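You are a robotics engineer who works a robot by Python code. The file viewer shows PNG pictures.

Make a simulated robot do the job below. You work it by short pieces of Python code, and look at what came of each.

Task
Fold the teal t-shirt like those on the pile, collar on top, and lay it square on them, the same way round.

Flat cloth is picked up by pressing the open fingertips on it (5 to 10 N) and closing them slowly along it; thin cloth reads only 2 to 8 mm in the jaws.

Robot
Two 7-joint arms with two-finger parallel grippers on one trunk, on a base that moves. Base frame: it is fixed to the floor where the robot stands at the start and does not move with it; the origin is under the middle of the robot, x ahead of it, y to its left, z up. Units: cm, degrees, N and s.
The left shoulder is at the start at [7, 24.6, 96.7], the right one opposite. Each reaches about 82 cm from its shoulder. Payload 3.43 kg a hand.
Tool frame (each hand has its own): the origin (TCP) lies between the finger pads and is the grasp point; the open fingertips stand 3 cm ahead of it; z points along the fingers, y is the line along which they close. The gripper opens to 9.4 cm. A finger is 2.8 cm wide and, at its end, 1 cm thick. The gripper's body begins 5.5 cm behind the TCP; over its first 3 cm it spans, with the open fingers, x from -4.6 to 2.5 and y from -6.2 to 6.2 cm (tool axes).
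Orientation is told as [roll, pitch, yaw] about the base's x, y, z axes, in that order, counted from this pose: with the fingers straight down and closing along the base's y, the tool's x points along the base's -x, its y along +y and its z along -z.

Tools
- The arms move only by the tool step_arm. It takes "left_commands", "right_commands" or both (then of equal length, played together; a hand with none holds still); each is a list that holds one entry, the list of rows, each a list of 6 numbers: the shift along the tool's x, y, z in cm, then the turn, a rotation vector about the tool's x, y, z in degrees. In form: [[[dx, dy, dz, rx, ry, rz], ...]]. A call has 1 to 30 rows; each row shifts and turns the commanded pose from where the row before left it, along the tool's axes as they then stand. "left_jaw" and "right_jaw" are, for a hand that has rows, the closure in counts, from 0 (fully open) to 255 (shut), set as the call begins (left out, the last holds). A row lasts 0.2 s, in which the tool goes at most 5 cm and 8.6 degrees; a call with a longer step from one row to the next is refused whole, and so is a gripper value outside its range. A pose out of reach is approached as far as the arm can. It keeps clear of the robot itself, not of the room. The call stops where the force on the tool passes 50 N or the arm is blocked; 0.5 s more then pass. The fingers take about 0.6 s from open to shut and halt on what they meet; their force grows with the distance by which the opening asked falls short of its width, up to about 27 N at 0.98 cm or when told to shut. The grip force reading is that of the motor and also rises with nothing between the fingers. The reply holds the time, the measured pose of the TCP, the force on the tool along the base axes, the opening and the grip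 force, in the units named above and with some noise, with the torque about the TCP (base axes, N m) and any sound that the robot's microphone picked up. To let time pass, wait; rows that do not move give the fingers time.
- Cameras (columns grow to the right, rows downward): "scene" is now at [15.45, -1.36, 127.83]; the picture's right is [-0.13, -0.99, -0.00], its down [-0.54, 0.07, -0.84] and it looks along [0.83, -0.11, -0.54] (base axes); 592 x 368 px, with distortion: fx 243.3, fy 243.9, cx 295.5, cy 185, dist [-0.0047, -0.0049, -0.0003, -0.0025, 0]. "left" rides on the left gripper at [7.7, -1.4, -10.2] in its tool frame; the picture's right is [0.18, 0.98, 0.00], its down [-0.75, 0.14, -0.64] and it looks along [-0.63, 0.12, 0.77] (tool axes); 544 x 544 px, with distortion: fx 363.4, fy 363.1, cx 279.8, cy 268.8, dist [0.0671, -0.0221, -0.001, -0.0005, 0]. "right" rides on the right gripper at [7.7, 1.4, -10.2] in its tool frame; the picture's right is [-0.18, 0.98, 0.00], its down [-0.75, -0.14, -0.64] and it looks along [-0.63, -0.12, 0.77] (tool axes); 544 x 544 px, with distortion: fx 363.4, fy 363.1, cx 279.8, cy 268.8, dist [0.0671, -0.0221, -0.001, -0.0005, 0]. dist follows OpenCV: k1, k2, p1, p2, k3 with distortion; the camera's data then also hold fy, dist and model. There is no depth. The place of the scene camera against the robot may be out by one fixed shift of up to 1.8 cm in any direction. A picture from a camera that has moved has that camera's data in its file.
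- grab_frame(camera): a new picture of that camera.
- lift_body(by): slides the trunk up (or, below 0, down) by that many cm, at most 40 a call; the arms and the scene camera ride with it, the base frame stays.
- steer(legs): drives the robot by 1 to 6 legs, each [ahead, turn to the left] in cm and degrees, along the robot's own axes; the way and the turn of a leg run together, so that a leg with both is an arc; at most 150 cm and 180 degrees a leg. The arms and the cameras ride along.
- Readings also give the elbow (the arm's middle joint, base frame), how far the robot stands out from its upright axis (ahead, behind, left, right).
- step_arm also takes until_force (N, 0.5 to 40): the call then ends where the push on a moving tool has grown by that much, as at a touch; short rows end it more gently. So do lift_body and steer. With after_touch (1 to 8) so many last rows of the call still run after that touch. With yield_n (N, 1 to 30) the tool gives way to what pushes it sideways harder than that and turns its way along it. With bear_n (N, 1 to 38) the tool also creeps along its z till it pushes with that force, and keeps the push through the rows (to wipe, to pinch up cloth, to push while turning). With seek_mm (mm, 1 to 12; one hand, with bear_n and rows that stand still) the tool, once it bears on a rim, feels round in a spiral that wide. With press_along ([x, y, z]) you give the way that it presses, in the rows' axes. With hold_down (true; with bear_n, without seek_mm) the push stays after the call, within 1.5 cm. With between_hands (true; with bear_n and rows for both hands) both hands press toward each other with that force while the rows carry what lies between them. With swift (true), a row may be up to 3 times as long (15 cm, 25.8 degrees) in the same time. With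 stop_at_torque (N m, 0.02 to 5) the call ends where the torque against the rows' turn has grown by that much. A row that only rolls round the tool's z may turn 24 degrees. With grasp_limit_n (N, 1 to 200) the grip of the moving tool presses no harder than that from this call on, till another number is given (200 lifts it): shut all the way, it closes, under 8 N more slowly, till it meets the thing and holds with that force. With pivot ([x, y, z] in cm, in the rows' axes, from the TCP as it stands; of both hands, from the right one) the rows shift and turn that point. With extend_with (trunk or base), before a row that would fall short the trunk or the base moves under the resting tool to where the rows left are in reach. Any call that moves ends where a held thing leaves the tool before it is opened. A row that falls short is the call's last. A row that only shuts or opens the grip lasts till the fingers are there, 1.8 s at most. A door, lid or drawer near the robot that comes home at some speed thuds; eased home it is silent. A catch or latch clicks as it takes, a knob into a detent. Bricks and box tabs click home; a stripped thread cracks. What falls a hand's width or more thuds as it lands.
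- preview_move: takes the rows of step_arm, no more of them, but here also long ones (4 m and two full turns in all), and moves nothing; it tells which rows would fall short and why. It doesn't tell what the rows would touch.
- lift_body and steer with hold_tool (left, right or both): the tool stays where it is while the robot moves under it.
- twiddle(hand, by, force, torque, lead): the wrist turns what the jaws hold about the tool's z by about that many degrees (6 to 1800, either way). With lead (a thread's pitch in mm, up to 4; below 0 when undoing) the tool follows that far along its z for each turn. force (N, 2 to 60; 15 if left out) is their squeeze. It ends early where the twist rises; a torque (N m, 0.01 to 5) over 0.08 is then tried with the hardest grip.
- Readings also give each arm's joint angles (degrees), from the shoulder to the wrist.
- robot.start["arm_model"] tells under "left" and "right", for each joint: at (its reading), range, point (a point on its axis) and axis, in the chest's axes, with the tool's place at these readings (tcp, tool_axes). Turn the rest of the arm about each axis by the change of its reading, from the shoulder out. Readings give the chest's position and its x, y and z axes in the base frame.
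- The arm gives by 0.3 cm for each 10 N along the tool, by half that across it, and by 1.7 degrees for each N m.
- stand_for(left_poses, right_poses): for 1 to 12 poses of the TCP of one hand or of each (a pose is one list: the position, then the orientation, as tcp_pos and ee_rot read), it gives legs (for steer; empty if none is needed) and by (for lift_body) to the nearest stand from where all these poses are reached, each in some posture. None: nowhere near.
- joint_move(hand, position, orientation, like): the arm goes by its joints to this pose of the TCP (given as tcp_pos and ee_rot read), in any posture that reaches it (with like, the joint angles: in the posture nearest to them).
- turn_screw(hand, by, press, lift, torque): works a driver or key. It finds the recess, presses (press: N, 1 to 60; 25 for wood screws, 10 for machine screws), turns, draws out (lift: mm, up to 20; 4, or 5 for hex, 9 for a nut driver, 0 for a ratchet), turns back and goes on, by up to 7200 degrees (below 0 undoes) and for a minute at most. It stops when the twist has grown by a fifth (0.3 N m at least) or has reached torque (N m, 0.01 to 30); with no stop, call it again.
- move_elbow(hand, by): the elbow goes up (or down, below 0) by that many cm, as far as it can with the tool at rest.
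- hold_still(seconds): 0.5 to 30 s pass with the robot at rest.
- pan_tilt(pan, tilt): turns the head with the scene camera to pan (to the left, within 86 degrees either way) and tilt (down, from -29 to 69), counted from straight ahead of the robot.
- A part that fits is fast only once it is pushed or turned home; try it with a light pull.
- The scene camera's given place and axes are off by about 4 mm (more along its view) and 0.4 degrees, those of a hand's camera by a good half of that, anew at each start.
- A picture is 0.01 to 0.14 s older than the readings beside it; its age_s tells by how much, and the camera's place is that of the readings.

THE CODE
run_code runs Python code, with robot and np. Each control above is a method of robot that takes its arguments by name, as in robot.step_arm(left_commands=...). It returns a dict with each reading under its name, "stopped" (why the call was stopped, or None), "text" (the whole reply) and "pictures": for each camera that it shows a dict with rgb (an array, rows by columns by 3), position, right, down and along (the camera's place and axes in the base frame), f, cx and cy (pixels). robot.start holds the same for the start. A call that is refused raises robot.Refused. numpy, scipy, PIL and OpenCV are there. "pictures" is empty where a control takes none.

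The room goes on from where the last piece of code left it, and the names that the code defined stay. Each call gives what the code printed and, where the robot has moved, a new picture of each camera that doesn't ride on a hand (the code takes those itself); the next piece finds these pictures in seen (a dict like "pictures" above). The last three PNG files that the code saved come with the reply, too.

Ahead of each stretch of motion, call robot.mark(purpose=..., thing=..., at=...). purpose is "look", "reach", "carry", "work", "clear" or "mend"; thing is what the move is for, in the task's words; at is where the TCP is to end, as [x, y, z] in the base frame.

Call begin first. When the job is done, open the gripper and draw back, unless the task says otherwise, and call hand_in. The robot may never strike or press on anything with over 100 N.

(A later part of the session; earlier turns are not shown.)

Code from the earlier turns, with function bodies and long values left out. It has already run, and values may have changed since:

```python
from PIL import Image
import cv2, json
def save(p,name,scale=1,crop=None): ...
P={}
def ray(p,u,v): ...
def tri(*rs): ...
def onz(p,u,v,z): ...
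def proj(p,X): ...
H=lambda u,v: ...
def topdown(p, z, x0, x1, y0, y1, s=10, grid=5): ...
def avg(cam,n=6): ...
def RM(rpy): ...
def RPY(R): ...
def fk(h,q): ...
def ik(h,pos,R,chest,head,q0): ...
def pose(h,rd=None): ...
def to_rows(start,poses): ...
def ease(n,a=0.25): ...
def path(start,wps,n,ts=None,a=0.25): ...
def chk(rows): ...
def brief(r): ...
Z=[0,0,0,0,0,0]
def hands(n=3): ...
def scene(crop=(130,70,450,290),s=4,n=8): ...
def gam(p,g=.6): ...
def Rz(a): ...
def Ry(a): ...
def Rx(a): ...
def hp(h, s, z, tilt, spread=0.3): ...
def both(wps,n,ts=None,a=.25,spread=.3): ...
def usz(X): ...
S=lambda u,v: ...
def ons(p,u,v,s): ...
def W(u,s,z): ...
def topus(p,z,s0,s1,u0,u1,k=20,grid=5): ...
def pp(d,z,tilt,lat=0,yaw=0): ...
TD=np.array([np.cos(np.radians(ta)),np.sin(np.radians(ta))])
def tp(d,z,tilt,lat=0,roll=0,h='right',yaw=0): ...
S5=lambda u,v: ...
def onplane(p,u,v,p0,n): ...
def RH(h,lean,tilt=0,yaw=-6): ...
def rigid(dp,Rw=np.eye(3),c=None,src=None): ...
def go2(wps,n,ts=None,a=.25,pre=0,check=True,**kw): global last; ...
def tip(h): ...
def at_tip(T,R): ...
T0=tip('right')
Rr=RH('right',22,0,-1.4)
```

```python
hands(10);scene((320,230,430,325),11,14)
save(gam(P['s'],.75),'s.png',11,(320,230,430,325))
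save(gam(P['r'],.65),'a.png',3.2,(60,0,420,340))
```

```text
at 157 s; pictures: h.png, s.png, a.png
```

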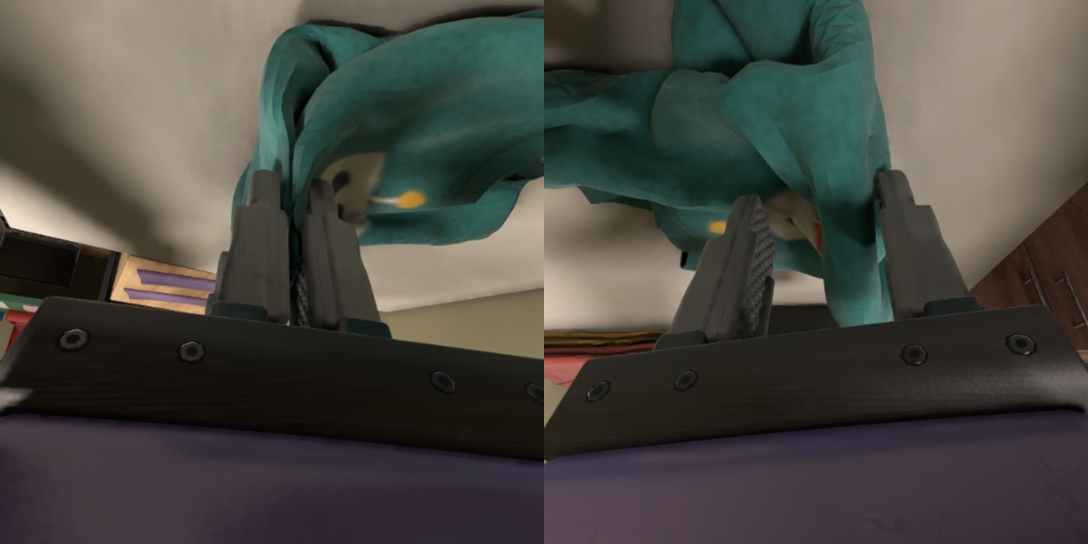

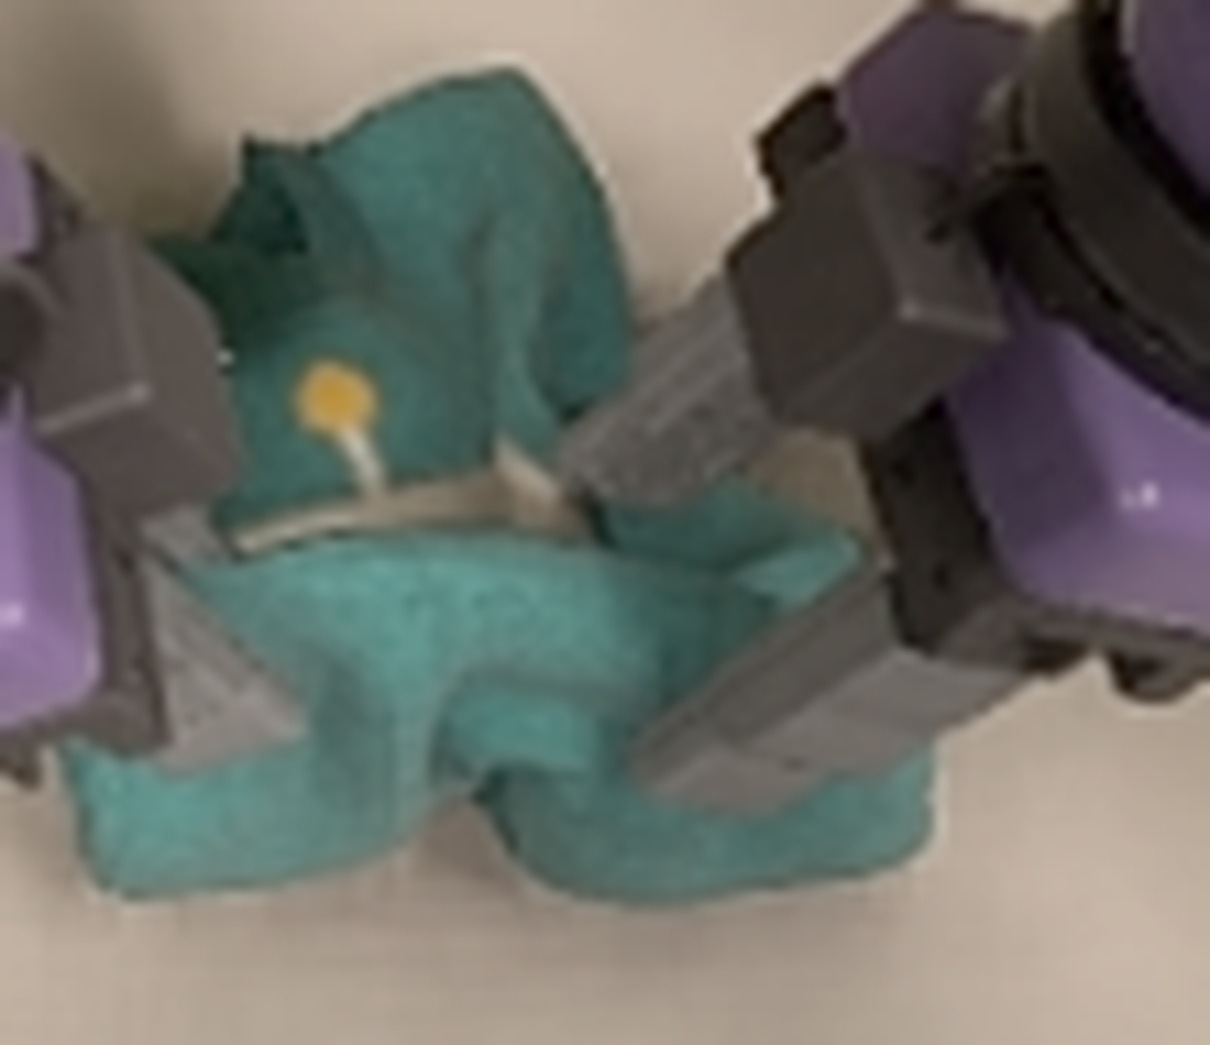

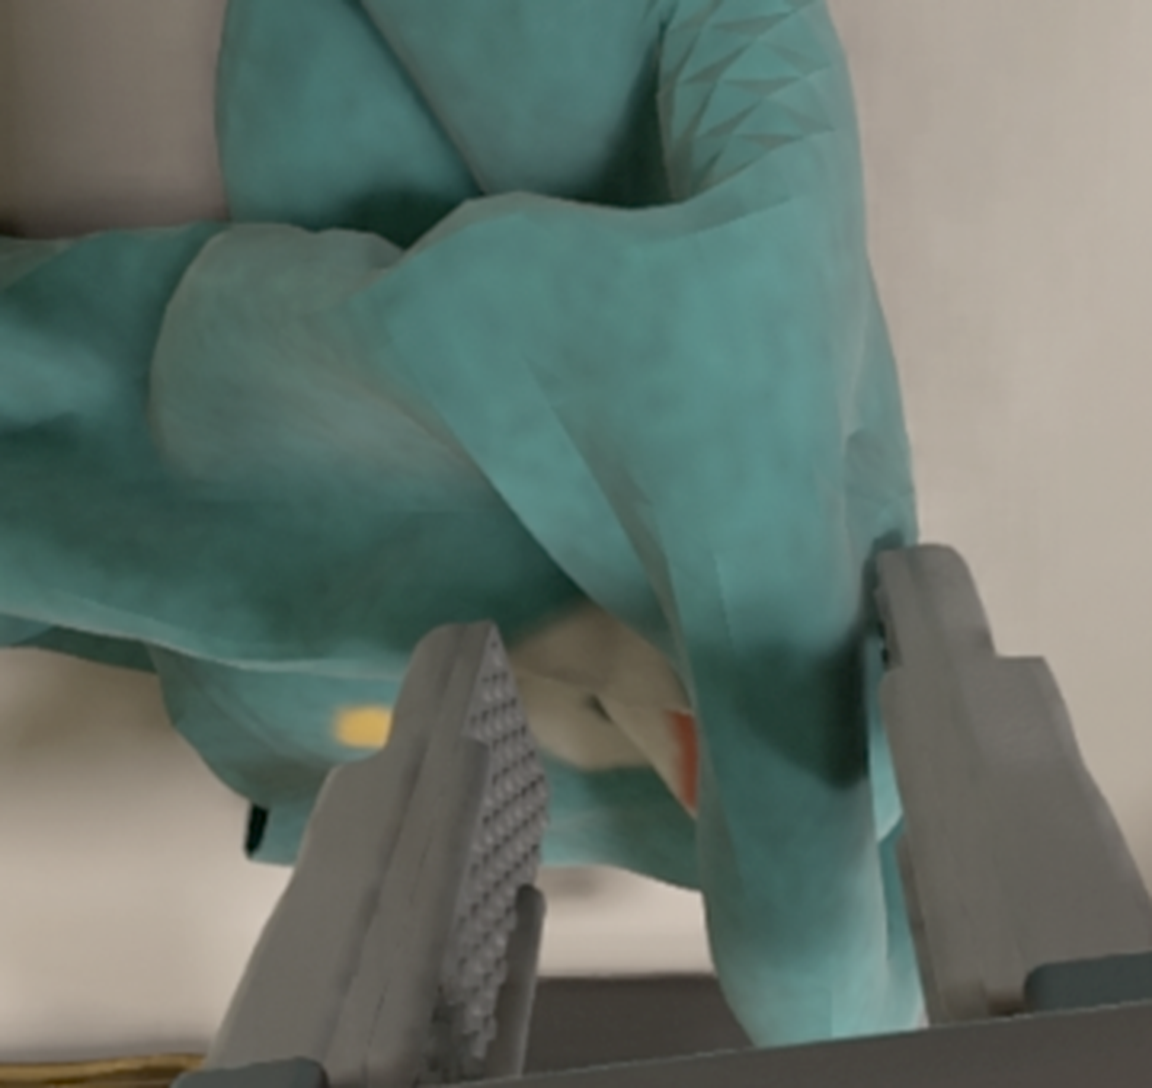

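```python
S11=lambda u,v:(320+(u+.5)/11-.5,230+(v+.5)/11-.5)
H3=lambda u,v:(60+(u+.5)/3.2-.5,(v+.5)/3.2-.5)
p,R=pose('right')
for n_,a,b in [('collar bend',(860,545),(520,200)),('crest',(740,580),(560,400)),('ball',(335,400),(365,727)),('print corner',(500,435),(510,650))]:
    X,e=tri(ray(P['s'],*S11(*a)),ray(P['r'],*H3(*b)));print(n_,X,np.round(e,2),R.T@(X-p))
for y in (-21,-22,-23):
    print(y,[onplane(P['r'],*H3(*b),np.array([0,y,0]),np.array([0,1.,0])) for b in [(520,200),(660,215),(800,170),(750,0)]])
for a in [(200,570),(430,545),(600,565),(740,590),(930,800)]:
    print(a,[onz(P['s'],*S11(*a),z) for z in (96,93,87)])
print(tip('left'),tip('right'),P['r']['position'])
```

```text
collar bend [ 77.62 -22.68  90.86] [0.91 0.91] [ 5.18 -1.57  2.55]
crest [ 77.66 -20.2   90.34] [0.49 0.49] [ 3.07 -1.56  3.96]
ball [ 83.14 -13.18  88.87] [0.01 0.01] [-3.   -6.88  7.99]
print corner [ 80.21 -15.95  90.57] [0.97 0.97] [-1.   -4.01  5.36]
-21 [array([ 77.44, -21.  ,  87.39]), array([ 75.71, -21.  ,  88.3 ]), array([ 74.01, -21.  ,  88.1 ]), array([ 74.27, -21.  ,  84.41])]
-22 [array([ 77.1 , -22.  ,  89.05]), array([ 75.57, -22.  ,  89.86]), array([ 74.06, -22.  ,  89.68]), array([ 74.29, -22.  ,  86.41])]
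-23 [array([ 76.76, -23.  ,  90.71]), array([ 75.43, -23.  ,  91.41]), array([ 74.12, -23.  ,  91.26]), array([ 74.32, -23.  ,  88.42])]
(200, 570) [array([75.9 , -8.32, 96.  ]), array([77.38, -8.89, 93.  ]), array([ 80.33, -10.05,  87.  ])]
(430, 545) [array([ 76.26, -12.52,  96.  ]), array([ 77.76, -13.37,  93.  ]), array([ 80.76, -15.07,  87.  ])]
(600, 565) [array([ 75.81, -15.48,  96.  ]), array([ 77.28, -16.53,  93.  ]), array([ 80.22, -18.62,  87.  ])]
(740, 590) [array([ 75.29, -17.85,  96.  ]), array([ 76.72, -19.05,  93.  ]), array([ 79.59, -21.45,  87.  ])]
(930, 800) [array([ 71.59, -19.97,  96.  ]), array([ 72.79, -21.31,  93.  ]), array([ 75.17, -23.98,  87.  ])]
[75.23 -9.41 92.77] [ 76.16 -17.68  92.39] [ 74.48 -29.66 101.78]
at 157 s; pictures: none, as the robot has not moved
```

```python
Rr=RH('right',41,0,-1.4)
if go2([{'right':at_tip([75.8,-19.9,91.0],RH('right',34,0,-1.4))},{'right':at_tip([75.7,-19.7,89.2],Rr)}],6,ts=[.6,1],right_jaw=105):
    hands();scene((320,230,430,325),11,8)
```

```text
every row is in reach [(np.float64(1.43), np.float64(4.29))]
t 158.2 stopped: None
left [75.19, -7.78, 95.28] [0.2, -33.1, -88.6] F [0.6, -0.1, -0.7] w 0.92 g 26.9 q [125.1, 18.9, 58.0, 119.9, -57.1, -30.5, 3.8]
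right [75.69, -21.66, 91.44] [0.1, -41.0, 88.5] F [0.3, -0.7, 1.1] w 5.53 g 0.0 q [75.4, 88.3, 92.6, 128.7, -43.5, -66.8, -44.2]
at 161 s; pictures: scene, h.png, s.png
```

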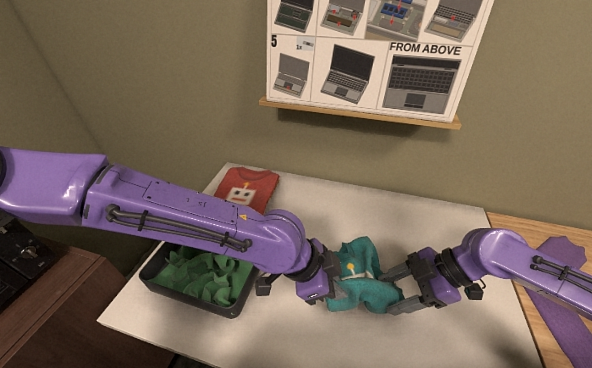

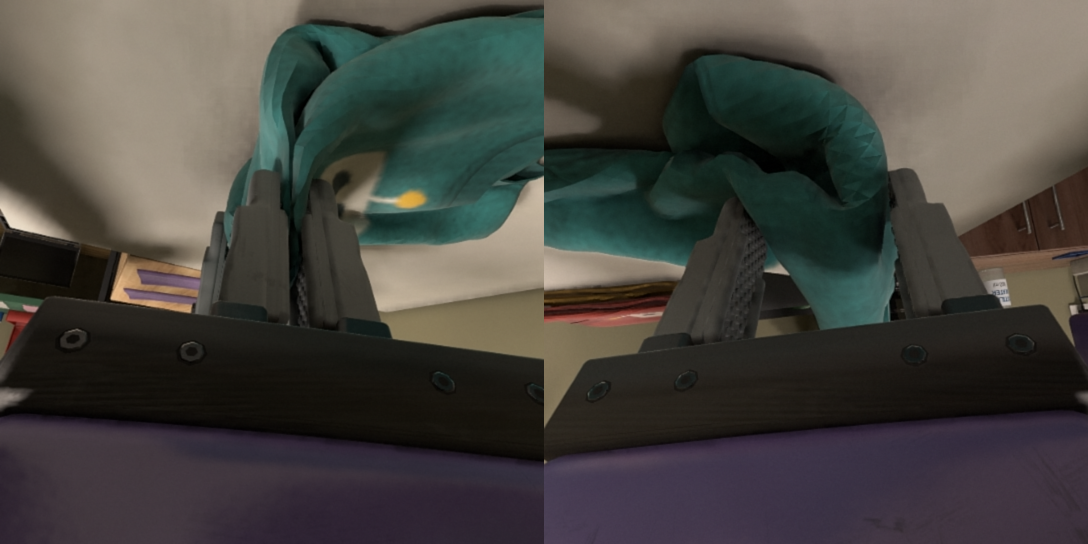

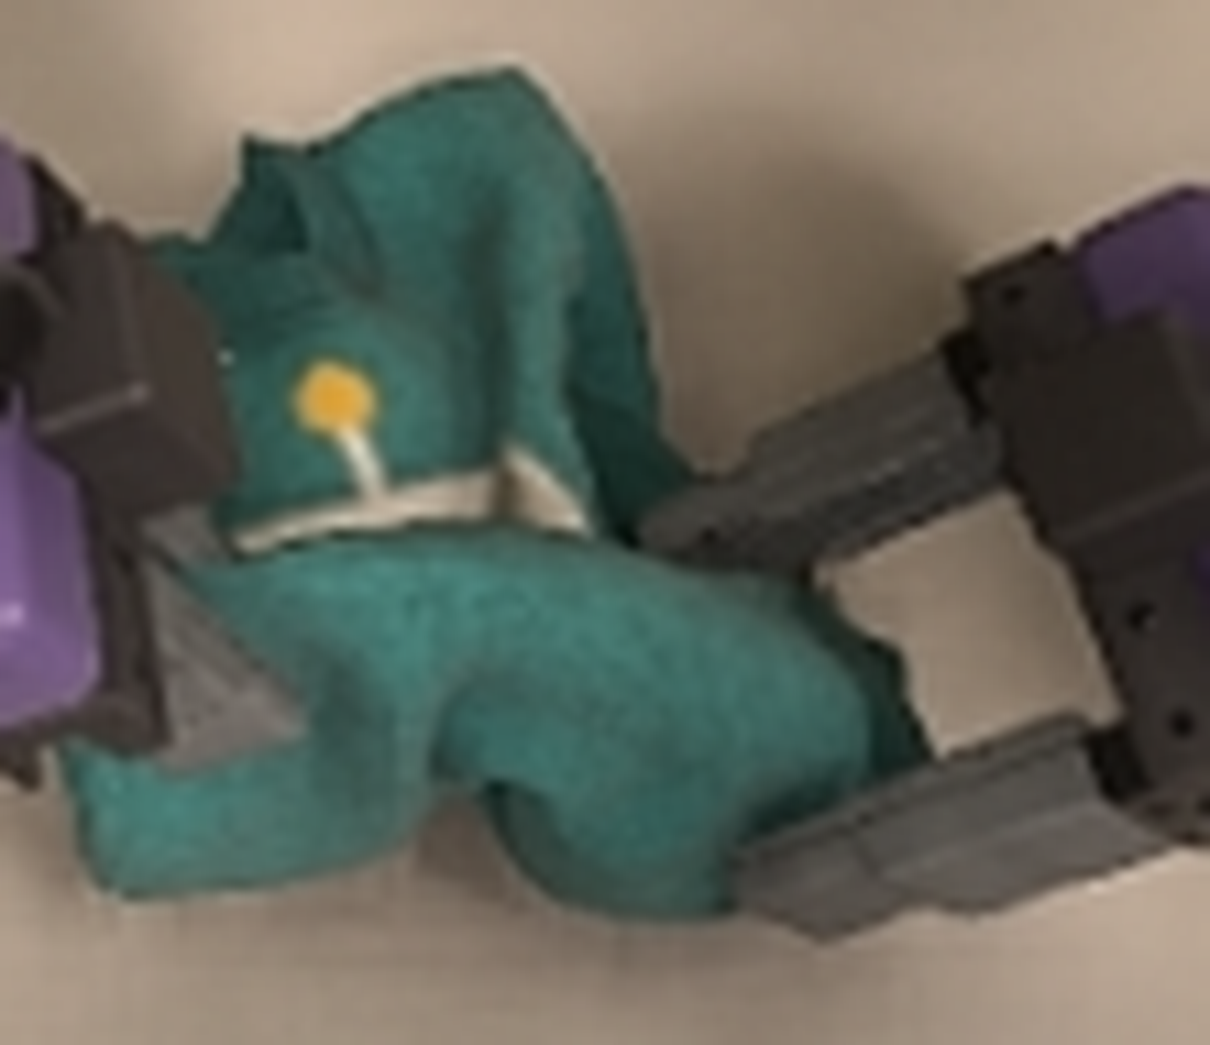

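```python
robot.mark(purpose='work',thing='teal t-shirt',at=[75.7,-21.7,91.4])
last=robot.step_arm(right_commands=[[Z]],right_jaw=255,grasp_limit_n=25)
brief(last)
hands();scene((320,230,430,325),11,8)
```

```text
t 161.6 stopped: None
left [75.19, -7.78, 95.28] [0.2, -33.1, -88.6] F [1.0, 0.0, -1.2] w 0.92 g 26.8 q [125.1, 18.9, 58.0, 119.9, -57.0, -30.5, 3.8]
right [75.62, -21.67, 91.43] [0.1, -41.0, 88.5] F [0.0, 0.4, 1.1] w 0.81 g 26.8 q [75.4, 88.4, 92.6, 128.8, -43.6, -66.8, -44.2]
at 164 s; pictures: scene, h.png, s.png
```

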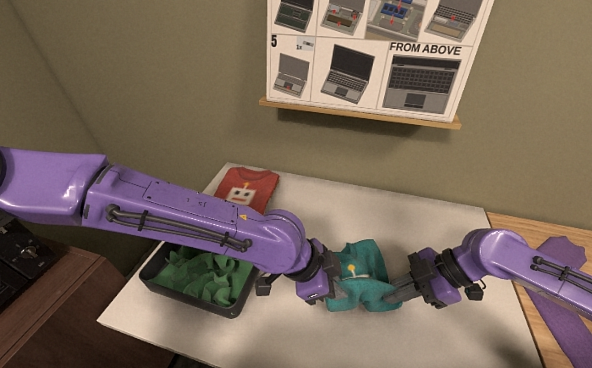

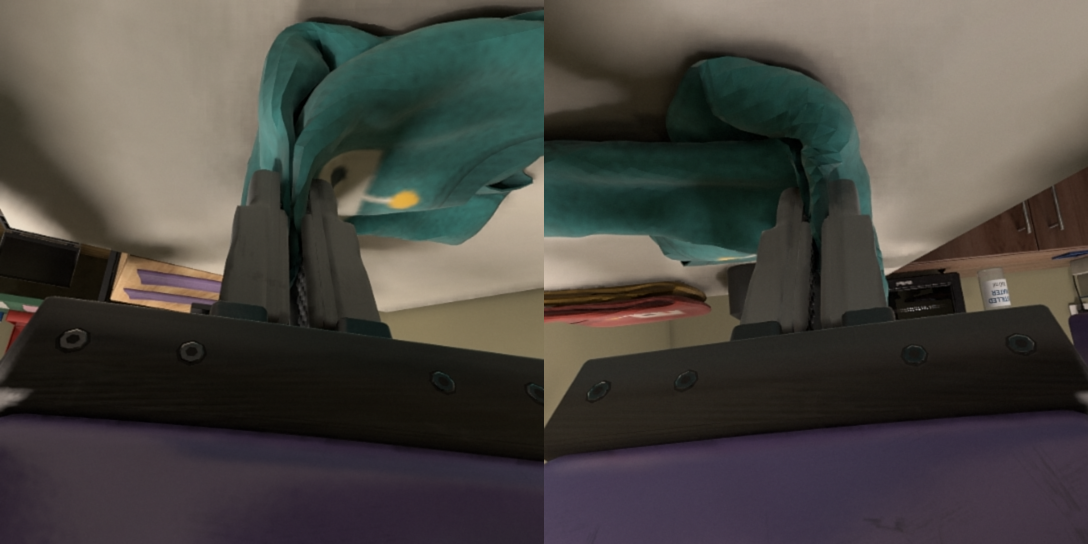

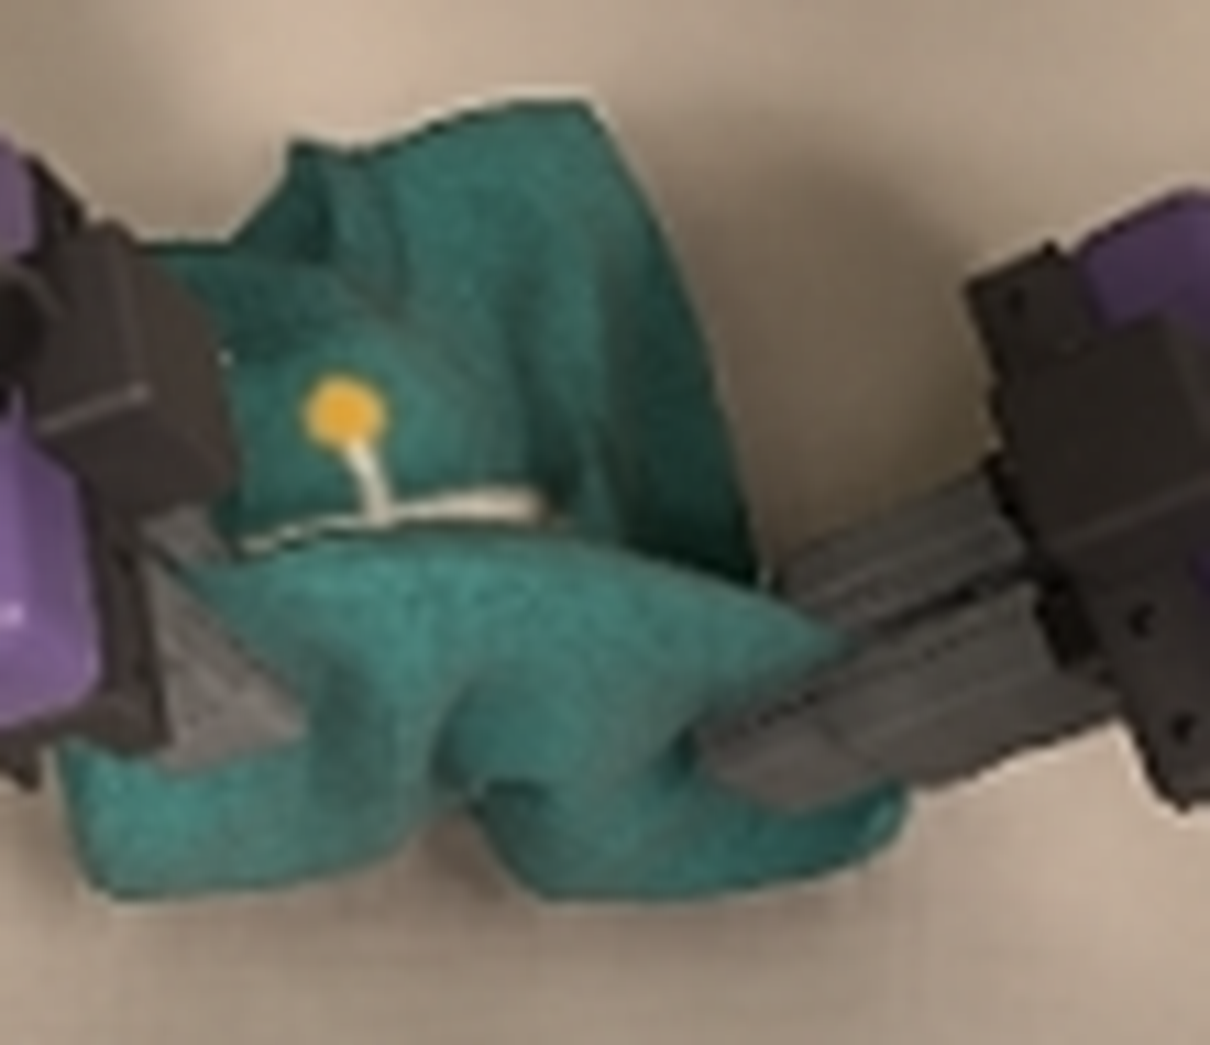

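```python
G=dict(sp=12.6,ll=23,lr=10,dz=0.0)
def two(c,yaw,tilt,**kw):
    g=dict(G);g.update(kw)
    F_=Rz(yaw)@Ry(-tilt);c=np.array(c,float)
    return {'left':at_tip(c+F_@[0,g['sp']/2,g['dz']/2],RH('left',g['ll'],tilt,yaw)),
            'right':at_tip(c+F_@[0,-g['sp']/2,-g['dz']/2],RH('right',g['lr'],tilt,yaw))}
robot.mark(purpose='carry',thing='teal t-shirt',at=[87,-13,113])
if go2([two([78,-14.3,98],-1.5,0,sp=12,ll=26,lr=20,dz=1),two([83,-13.5,105],-2,0),two([86,-13,111],-3,0)],20,ts=[.38,.72,1]):
    hands();scene((250,110,450,290),6)
```

```text
every row is in reach [(np.float64(1.73), np.float64(1.35)), (np.float64(1.87), np.float64(3.68))]
t 168.1 stopped: None
left [86.32, -5.48, 113.73] [0.3, -23.1, -92.9] F [-0.3, 0.2, -0.5] w 0.92 g 26.5 q [128.3, 17.3, 72.9, 84.4, -17.8, -83.2, -8.2]
right [85.59, -19.83, 113.96] [-0.4, -10.0, 87.0] F [0.4, 0.6, -0.2] w 0.81 g 27.5 q [109.1, 51.4, 99.5, 99.3, -20.6, -129.8, 12.6]
at 168 s; pictures: scene, h.png, s.png
```

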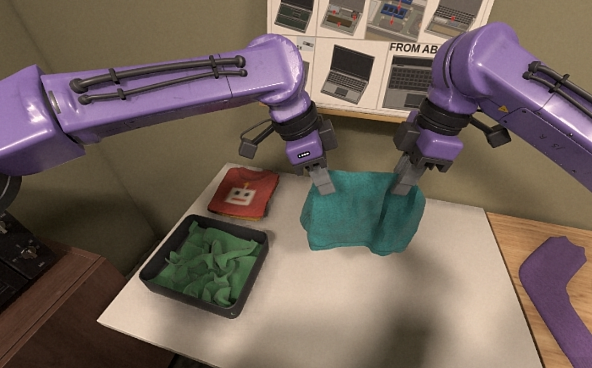

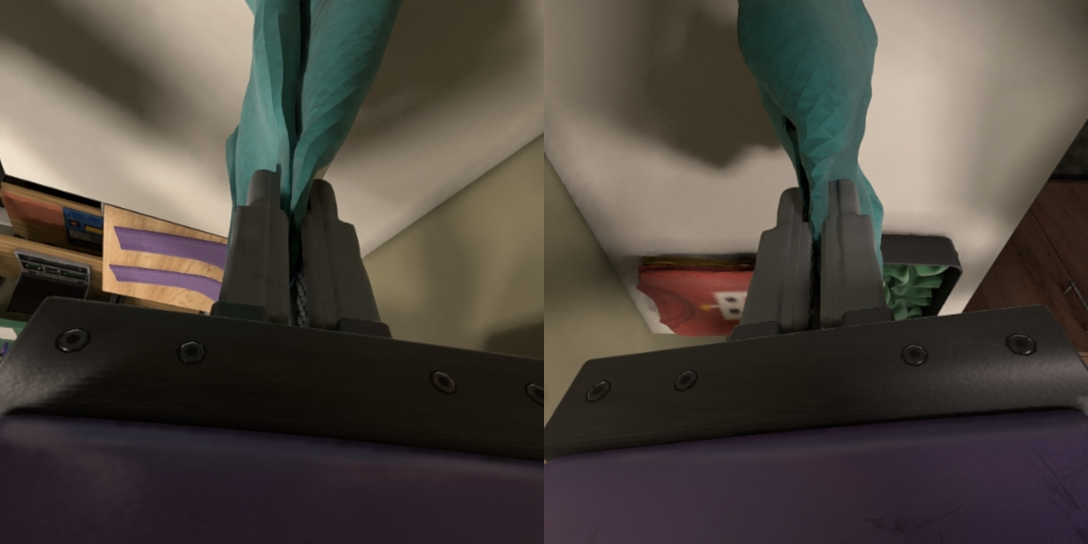

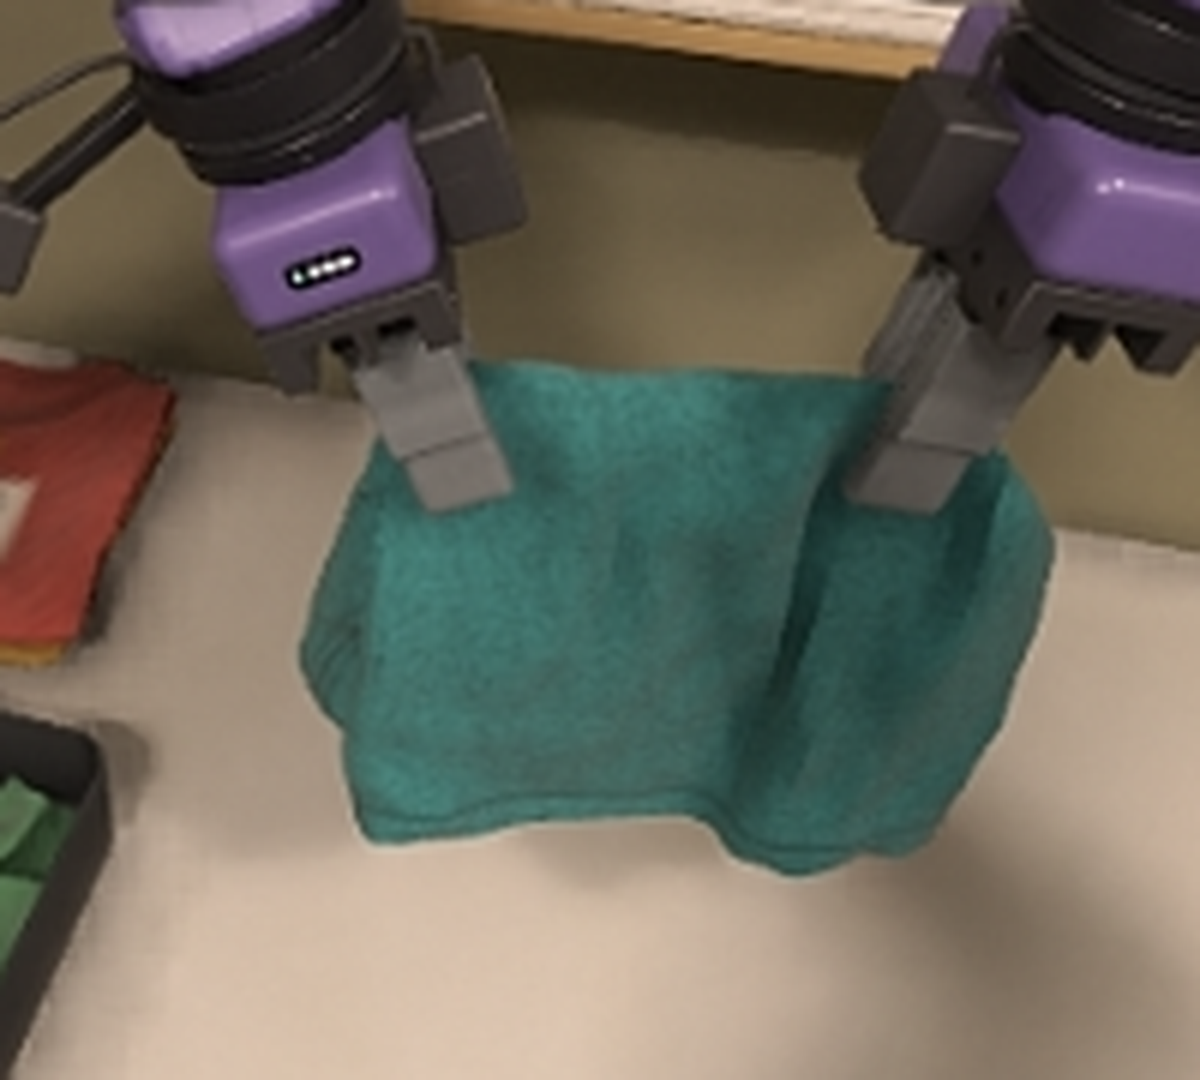

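```python
def planeview(p,o,ex,ey,x0,x1,y0,y1,k=25,grid=5):
    xs=np.arange(x0,x1,1/k);ys=np.arange(y1,y0,-1/k)
    Yg,Xg=np.meshgrid(ys,xs,indexing='ij')
    X=(np.array(o)+Xg[...,None]*np.array(ex)+Yg[...,None]*np.array(ey)).reshape(-1,3)
    uv=proj(p,X).reshape(Xg.shape+(2,)).astype(np.float32)
    d=(X-p['position'])@np.array([p['right'],p['down'],p['along']]).T
    bad=((d[:,2]<1)|(np.hypot(d[:,0],d[:,1])>1.6*d[:,2])).reshape(Xg.shape);uv[bad]=-10
    im=np.ascontiguousarray(cv2.remap(p['rgb'],uv[...,0],uv[...,1],cv2.INTER_CUBIC));ov=im.copy()
    for y in np.arange(np.ceil(y0/grid)*grid,y1,grid):
        r=int(round((y1-y)*k));cv2.line(ov,(0,r),(im.shape[1],r),(255,255,255),1)
        for i_ in (im,ov):cv2.putText(i_,'%d'%y,(2,r-2),0,.45,(255,255,0),1)
    for x in np.arange(np.ceil(x0/grid)*grid,x1,grid):
        c=int(round((x-x0)*k));cv2.line(ov,(c,0),(c,im.shape[0]),(255,255,255),1)
        for i_ in (im,ov):cv2.putText(i_,'%d'%x,(c+2,12),0,.45,(255,255,0),1)
    return cv2.addWeighted(im,.75,ov,.25,0)
hands(8);scene((250,110,450,290),6,12)
c=(tip('left')+tip('right'))/2;print(c)
Image.fromarray(planeview(gam(P['s'],.8),c+[-1,0,0],Rz(-3)@[0,-1,0],[0,0,1],-16,16,-26,9,28)).save('t.png')
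Image.fromarray(np.hstack([cv2.resize(gam(P[k],.65)['rgb'][0:300,170:410],None,fx=2.6,fy=2.6,interpolation=cv2.INTER_CUBIC) for k in 'lr'])).save('a.png')
```

```text
[ 85.96 -12.98 110.99]
at 168 s; pictures: s.png, t.png, a.png
```

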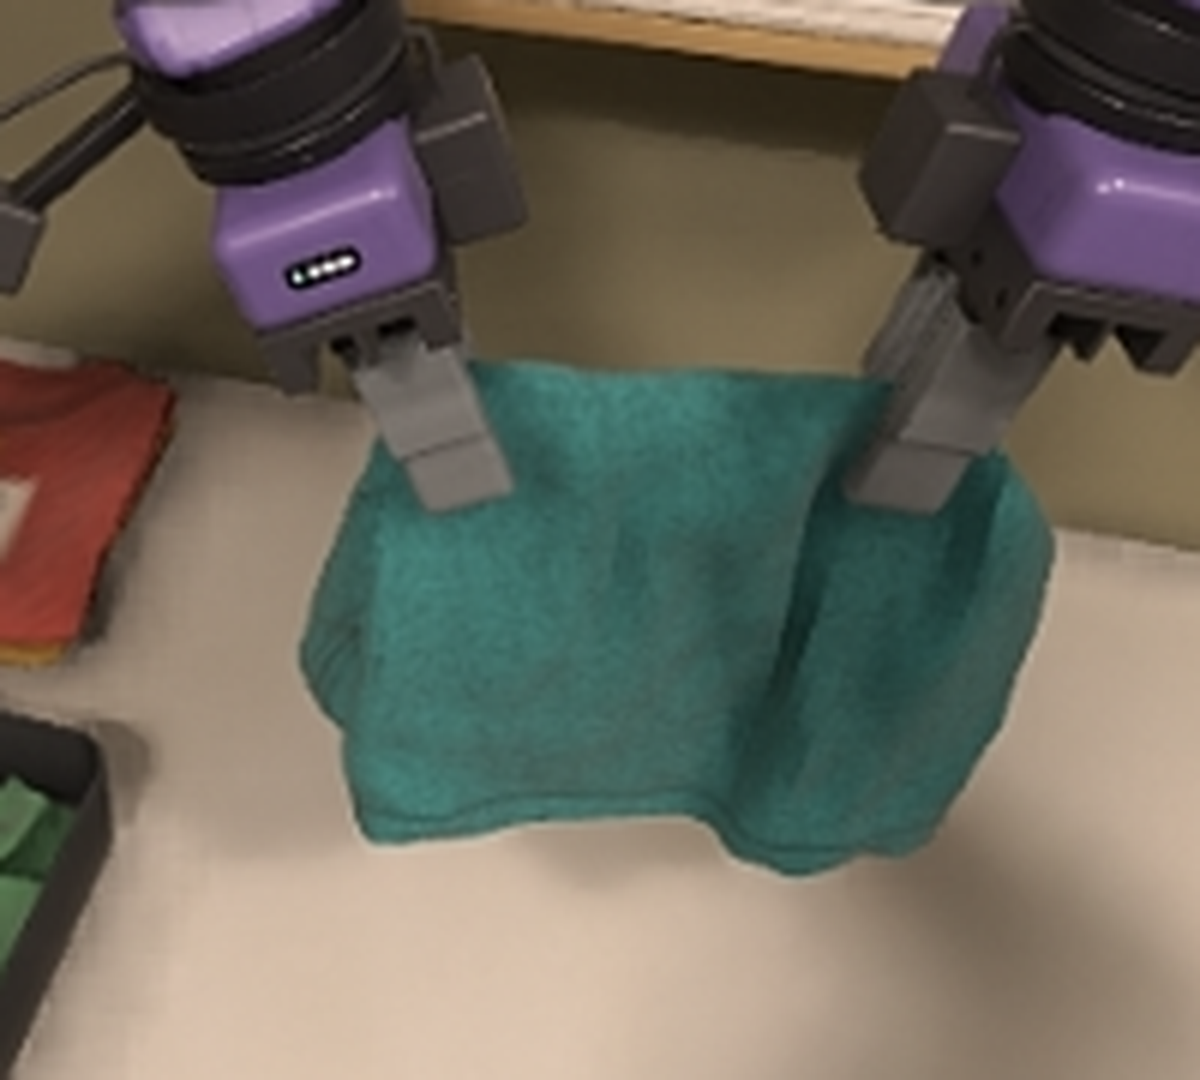

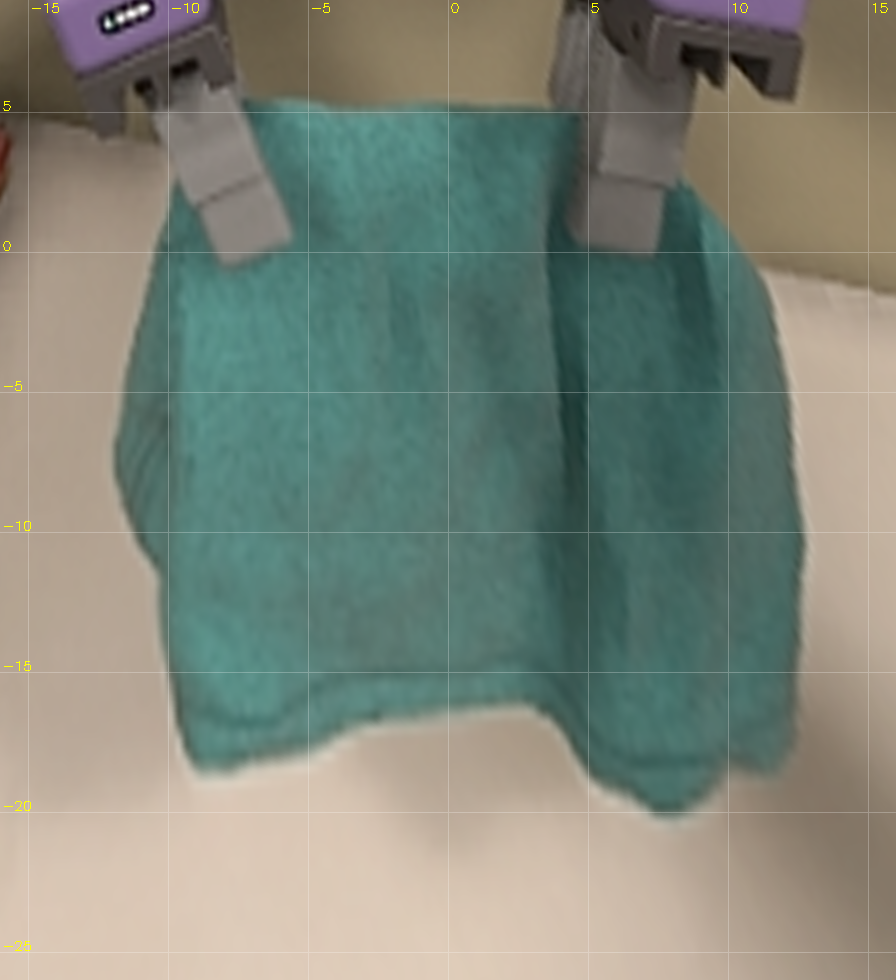

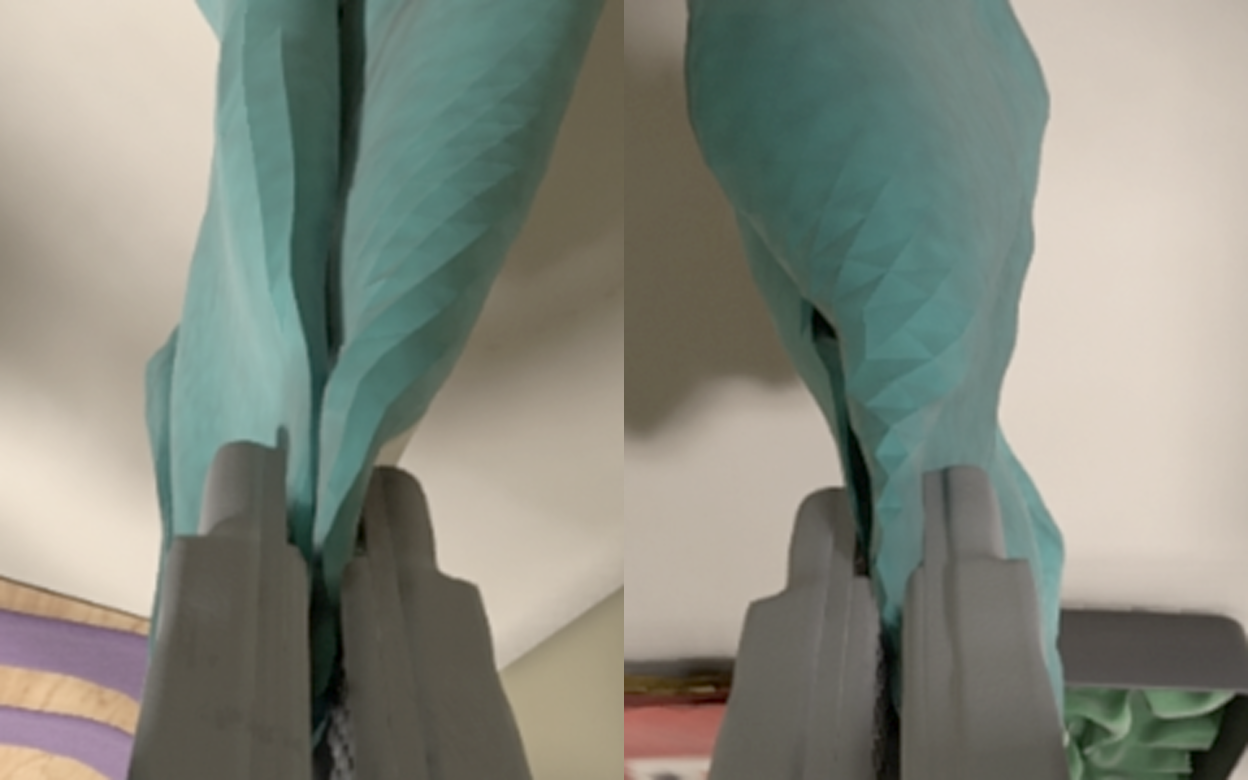

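```python
import itertools
def hand_pts(h,w=1.0):
    pts=[]
    def box(xs,ys,zs):
        for x in np.linspace(*xs,4):
            for y in np.linspace(*ys,5):
                for z in np.linspace(*zs,5): pts.append((x,y,z,0))
    box((-1.4,1.4),(-w/2-1,w/2+1),(0,3));box((-1.4,1.4),(-w/2-2,w/2+2),(-5.5,0))
    box((-2.6,2.6),(-6.2,6.2),(-12,-5.5));box((-4.8,-2.5),(-1.6,1.6),(-12.5,-8))
    pts+=[(0,0,-14,4.3),(0,0,-17,5),(0,0,-20.5,7),(7.7,-1.4 if h=='left' else 1.4,-10.2,2.4),(8,0,-13,2.5)]
    return np.array(pts)
def obox(c,yaw,half):
    return (np.array(c,float),Rz(yaw),np.array(half,float))
sh=np.array([107.1,-14.2])
OBS={'shelf':obox(np.r_[sh+6*TD,115.7],-17,[6,23.6,1.1]),'poster':obox(np.r_[sh+7*TD,140],-17,[6,22,24]),
     'wall':obox(np.r_[sh+19*TD,100],-17,[10,200,100]),
     'tray':obox([85.3,20.5,88.1],-17,[10.3,12,3.1]),'pile':obox([110.5,15.4,86.9],-12,[11,9,1.8]),
     'table':obox([88,-9,83.5],-17,[29.5,44.6,1.7])}
def clear(h,p,R,w=1.0):
    hpts=hand_pts(h,w);X=p+hpts[:,:3]@R.T;out={}
    for k,(c,Rb,hf) in OBS.items():
        q=np.abs((X-c)@Rb)-hf
        d=np.linalg.norm(np.maximum(q,0),axis=1)+np.minimum(q.max(1),0)-hpts[:,3]
        out[k]=d.min()
    return out
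def clearpath(wps,n,ts=None,a=.25,w=1.0,start=None):
    for h in wps[0]:
        ps=path(start[h] if start else pose(h),[x[h] for x in wps],n,ts,a)
        cs=[clear(h,p,R,w) for p,R in ps]
        print(h,{k:round(min(c[k] for c in cs),1) for k in OBS})
im=P['c']['rgb'].copy();im=cv2.resize(im,None,fx=2,fy=2,interpolation=cv2.INTER_CUBIC)
for k in ['shelf','tray','pile','table']:
    c_,Rb,hf=OBS[k];cs=np.array([c_+Rb@(hf*[a,b,1]) for a,b in [(-1,-1),(-1,1),(1,1),(1,-1)]])
    cv2.polylines(im,[((proj(P['c'],cs)+.5)*2).astype(np.int32)],True,(255,255,0),1)
Image.fromarray(im).save('t.png')
G.update(sp=13.1)
wps=[two([96,-12.5,110],-8,28),two([101.5,-13,107.3],-10,42),two([96,-12,101.5],-10,42),two([90.5,-11,94],-10,42),two([86,-10.2,88],-10,42)]
clearpath(wps,30);go2(wps,30,check=False)
```

```text
left {'shelf': np.float64(7.2), 'poster': np.float64(8.2), 'wall': np.float64(14.2), 'tray': np.float64(0.3), 'pile': np.float64(13.2), 'table': np.float64(1.4)}
right {'shelf': np.float64(5.1), 'poster': np.float64(6.1), 'wall': np.float64(12.5), 'tray': np.float64(22.1), 'pile': np.float64(26.8), 'table': np.float64(1.6)}
every row is in reach [(np.float64(2.64), np.float64(3.79)), (np.float64(2.63), np.float64(3.78))]
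at 168 s; pictures: scene, t.png
```

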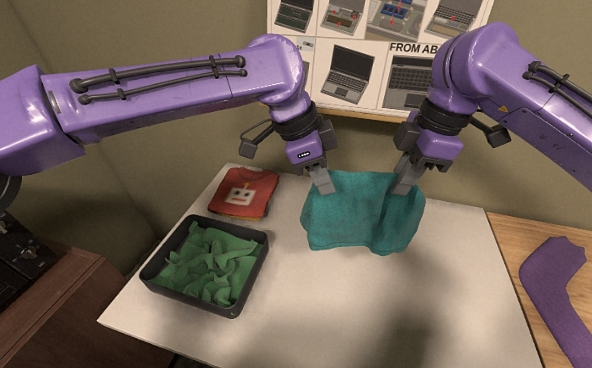

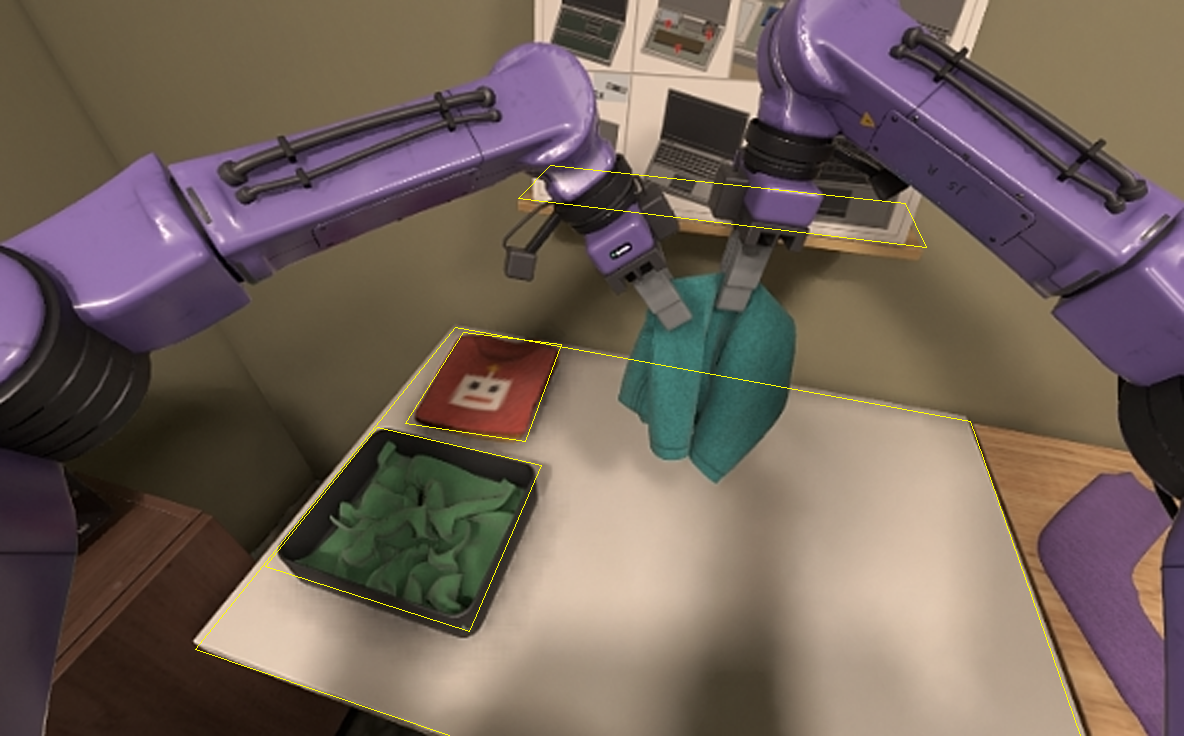

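```python
wps=[two([95.5,-14.5,110],-8,28),two([101,-15.5,107.3],-10,42),two([95.5,-14.8,101.8],-10,42),two([90,-14,94.2],-10,42),two([85.5,-13.2,88],-10,42)]
clearpath(wps,30)
robot.mark(purpose='work',thing='teal t-shirt',at=[85.5,-13.2,90])
if go2(wps,30,ts=[.25,.42,.6,.81,1],a=.12):
    hands();scene((270,190,440,320),7,10)
    Image.fromarray(topdown(gam(P['s'],.8),86.5,75,115,-35,5,25)).save('t.png')
```

```text
left {'shelf': np.float64(6.9), 'poster': np.float64(7.9), 'wall': np.float64(13.9), 'tray': np.float64(1.2), 'pile': np.float64(14.0), 'table': np.float64(1.4)}
right {'shelf': np.float64(4.9), 'poster': np.float64(5.9), 'wall': np.float64(12.2), 'tray': np.float64(25.2), 'pile': np.float64(29.8), 'table': np.float64(1.6)}
every row is in reach [(np.float64(1.95), np.float64(4.27)), (np.float64(1.95), np.float64(4.24))]
t 175.0 stopped: None
left [84.89, -5.28, 90.06] [44.1, -17.1, -116.1] F [1.2, 0.0, -1.0] w 0.9 g 26.5 q [110.9, 20.7, 55.3, 119.5, -132.1, -46.3, 37.2]
right [82.26, -19.84, 90.19] [-42.2, -7.5, 86.8] F [-0.1, 0.5, 1.8] w 0.78 g 27.1 q [64.9, 72.8, 96.3, 142.7, -126.0, -81.8, 18.2]
at 185 s; pictures: scene, h.png, s.png, t.png
```

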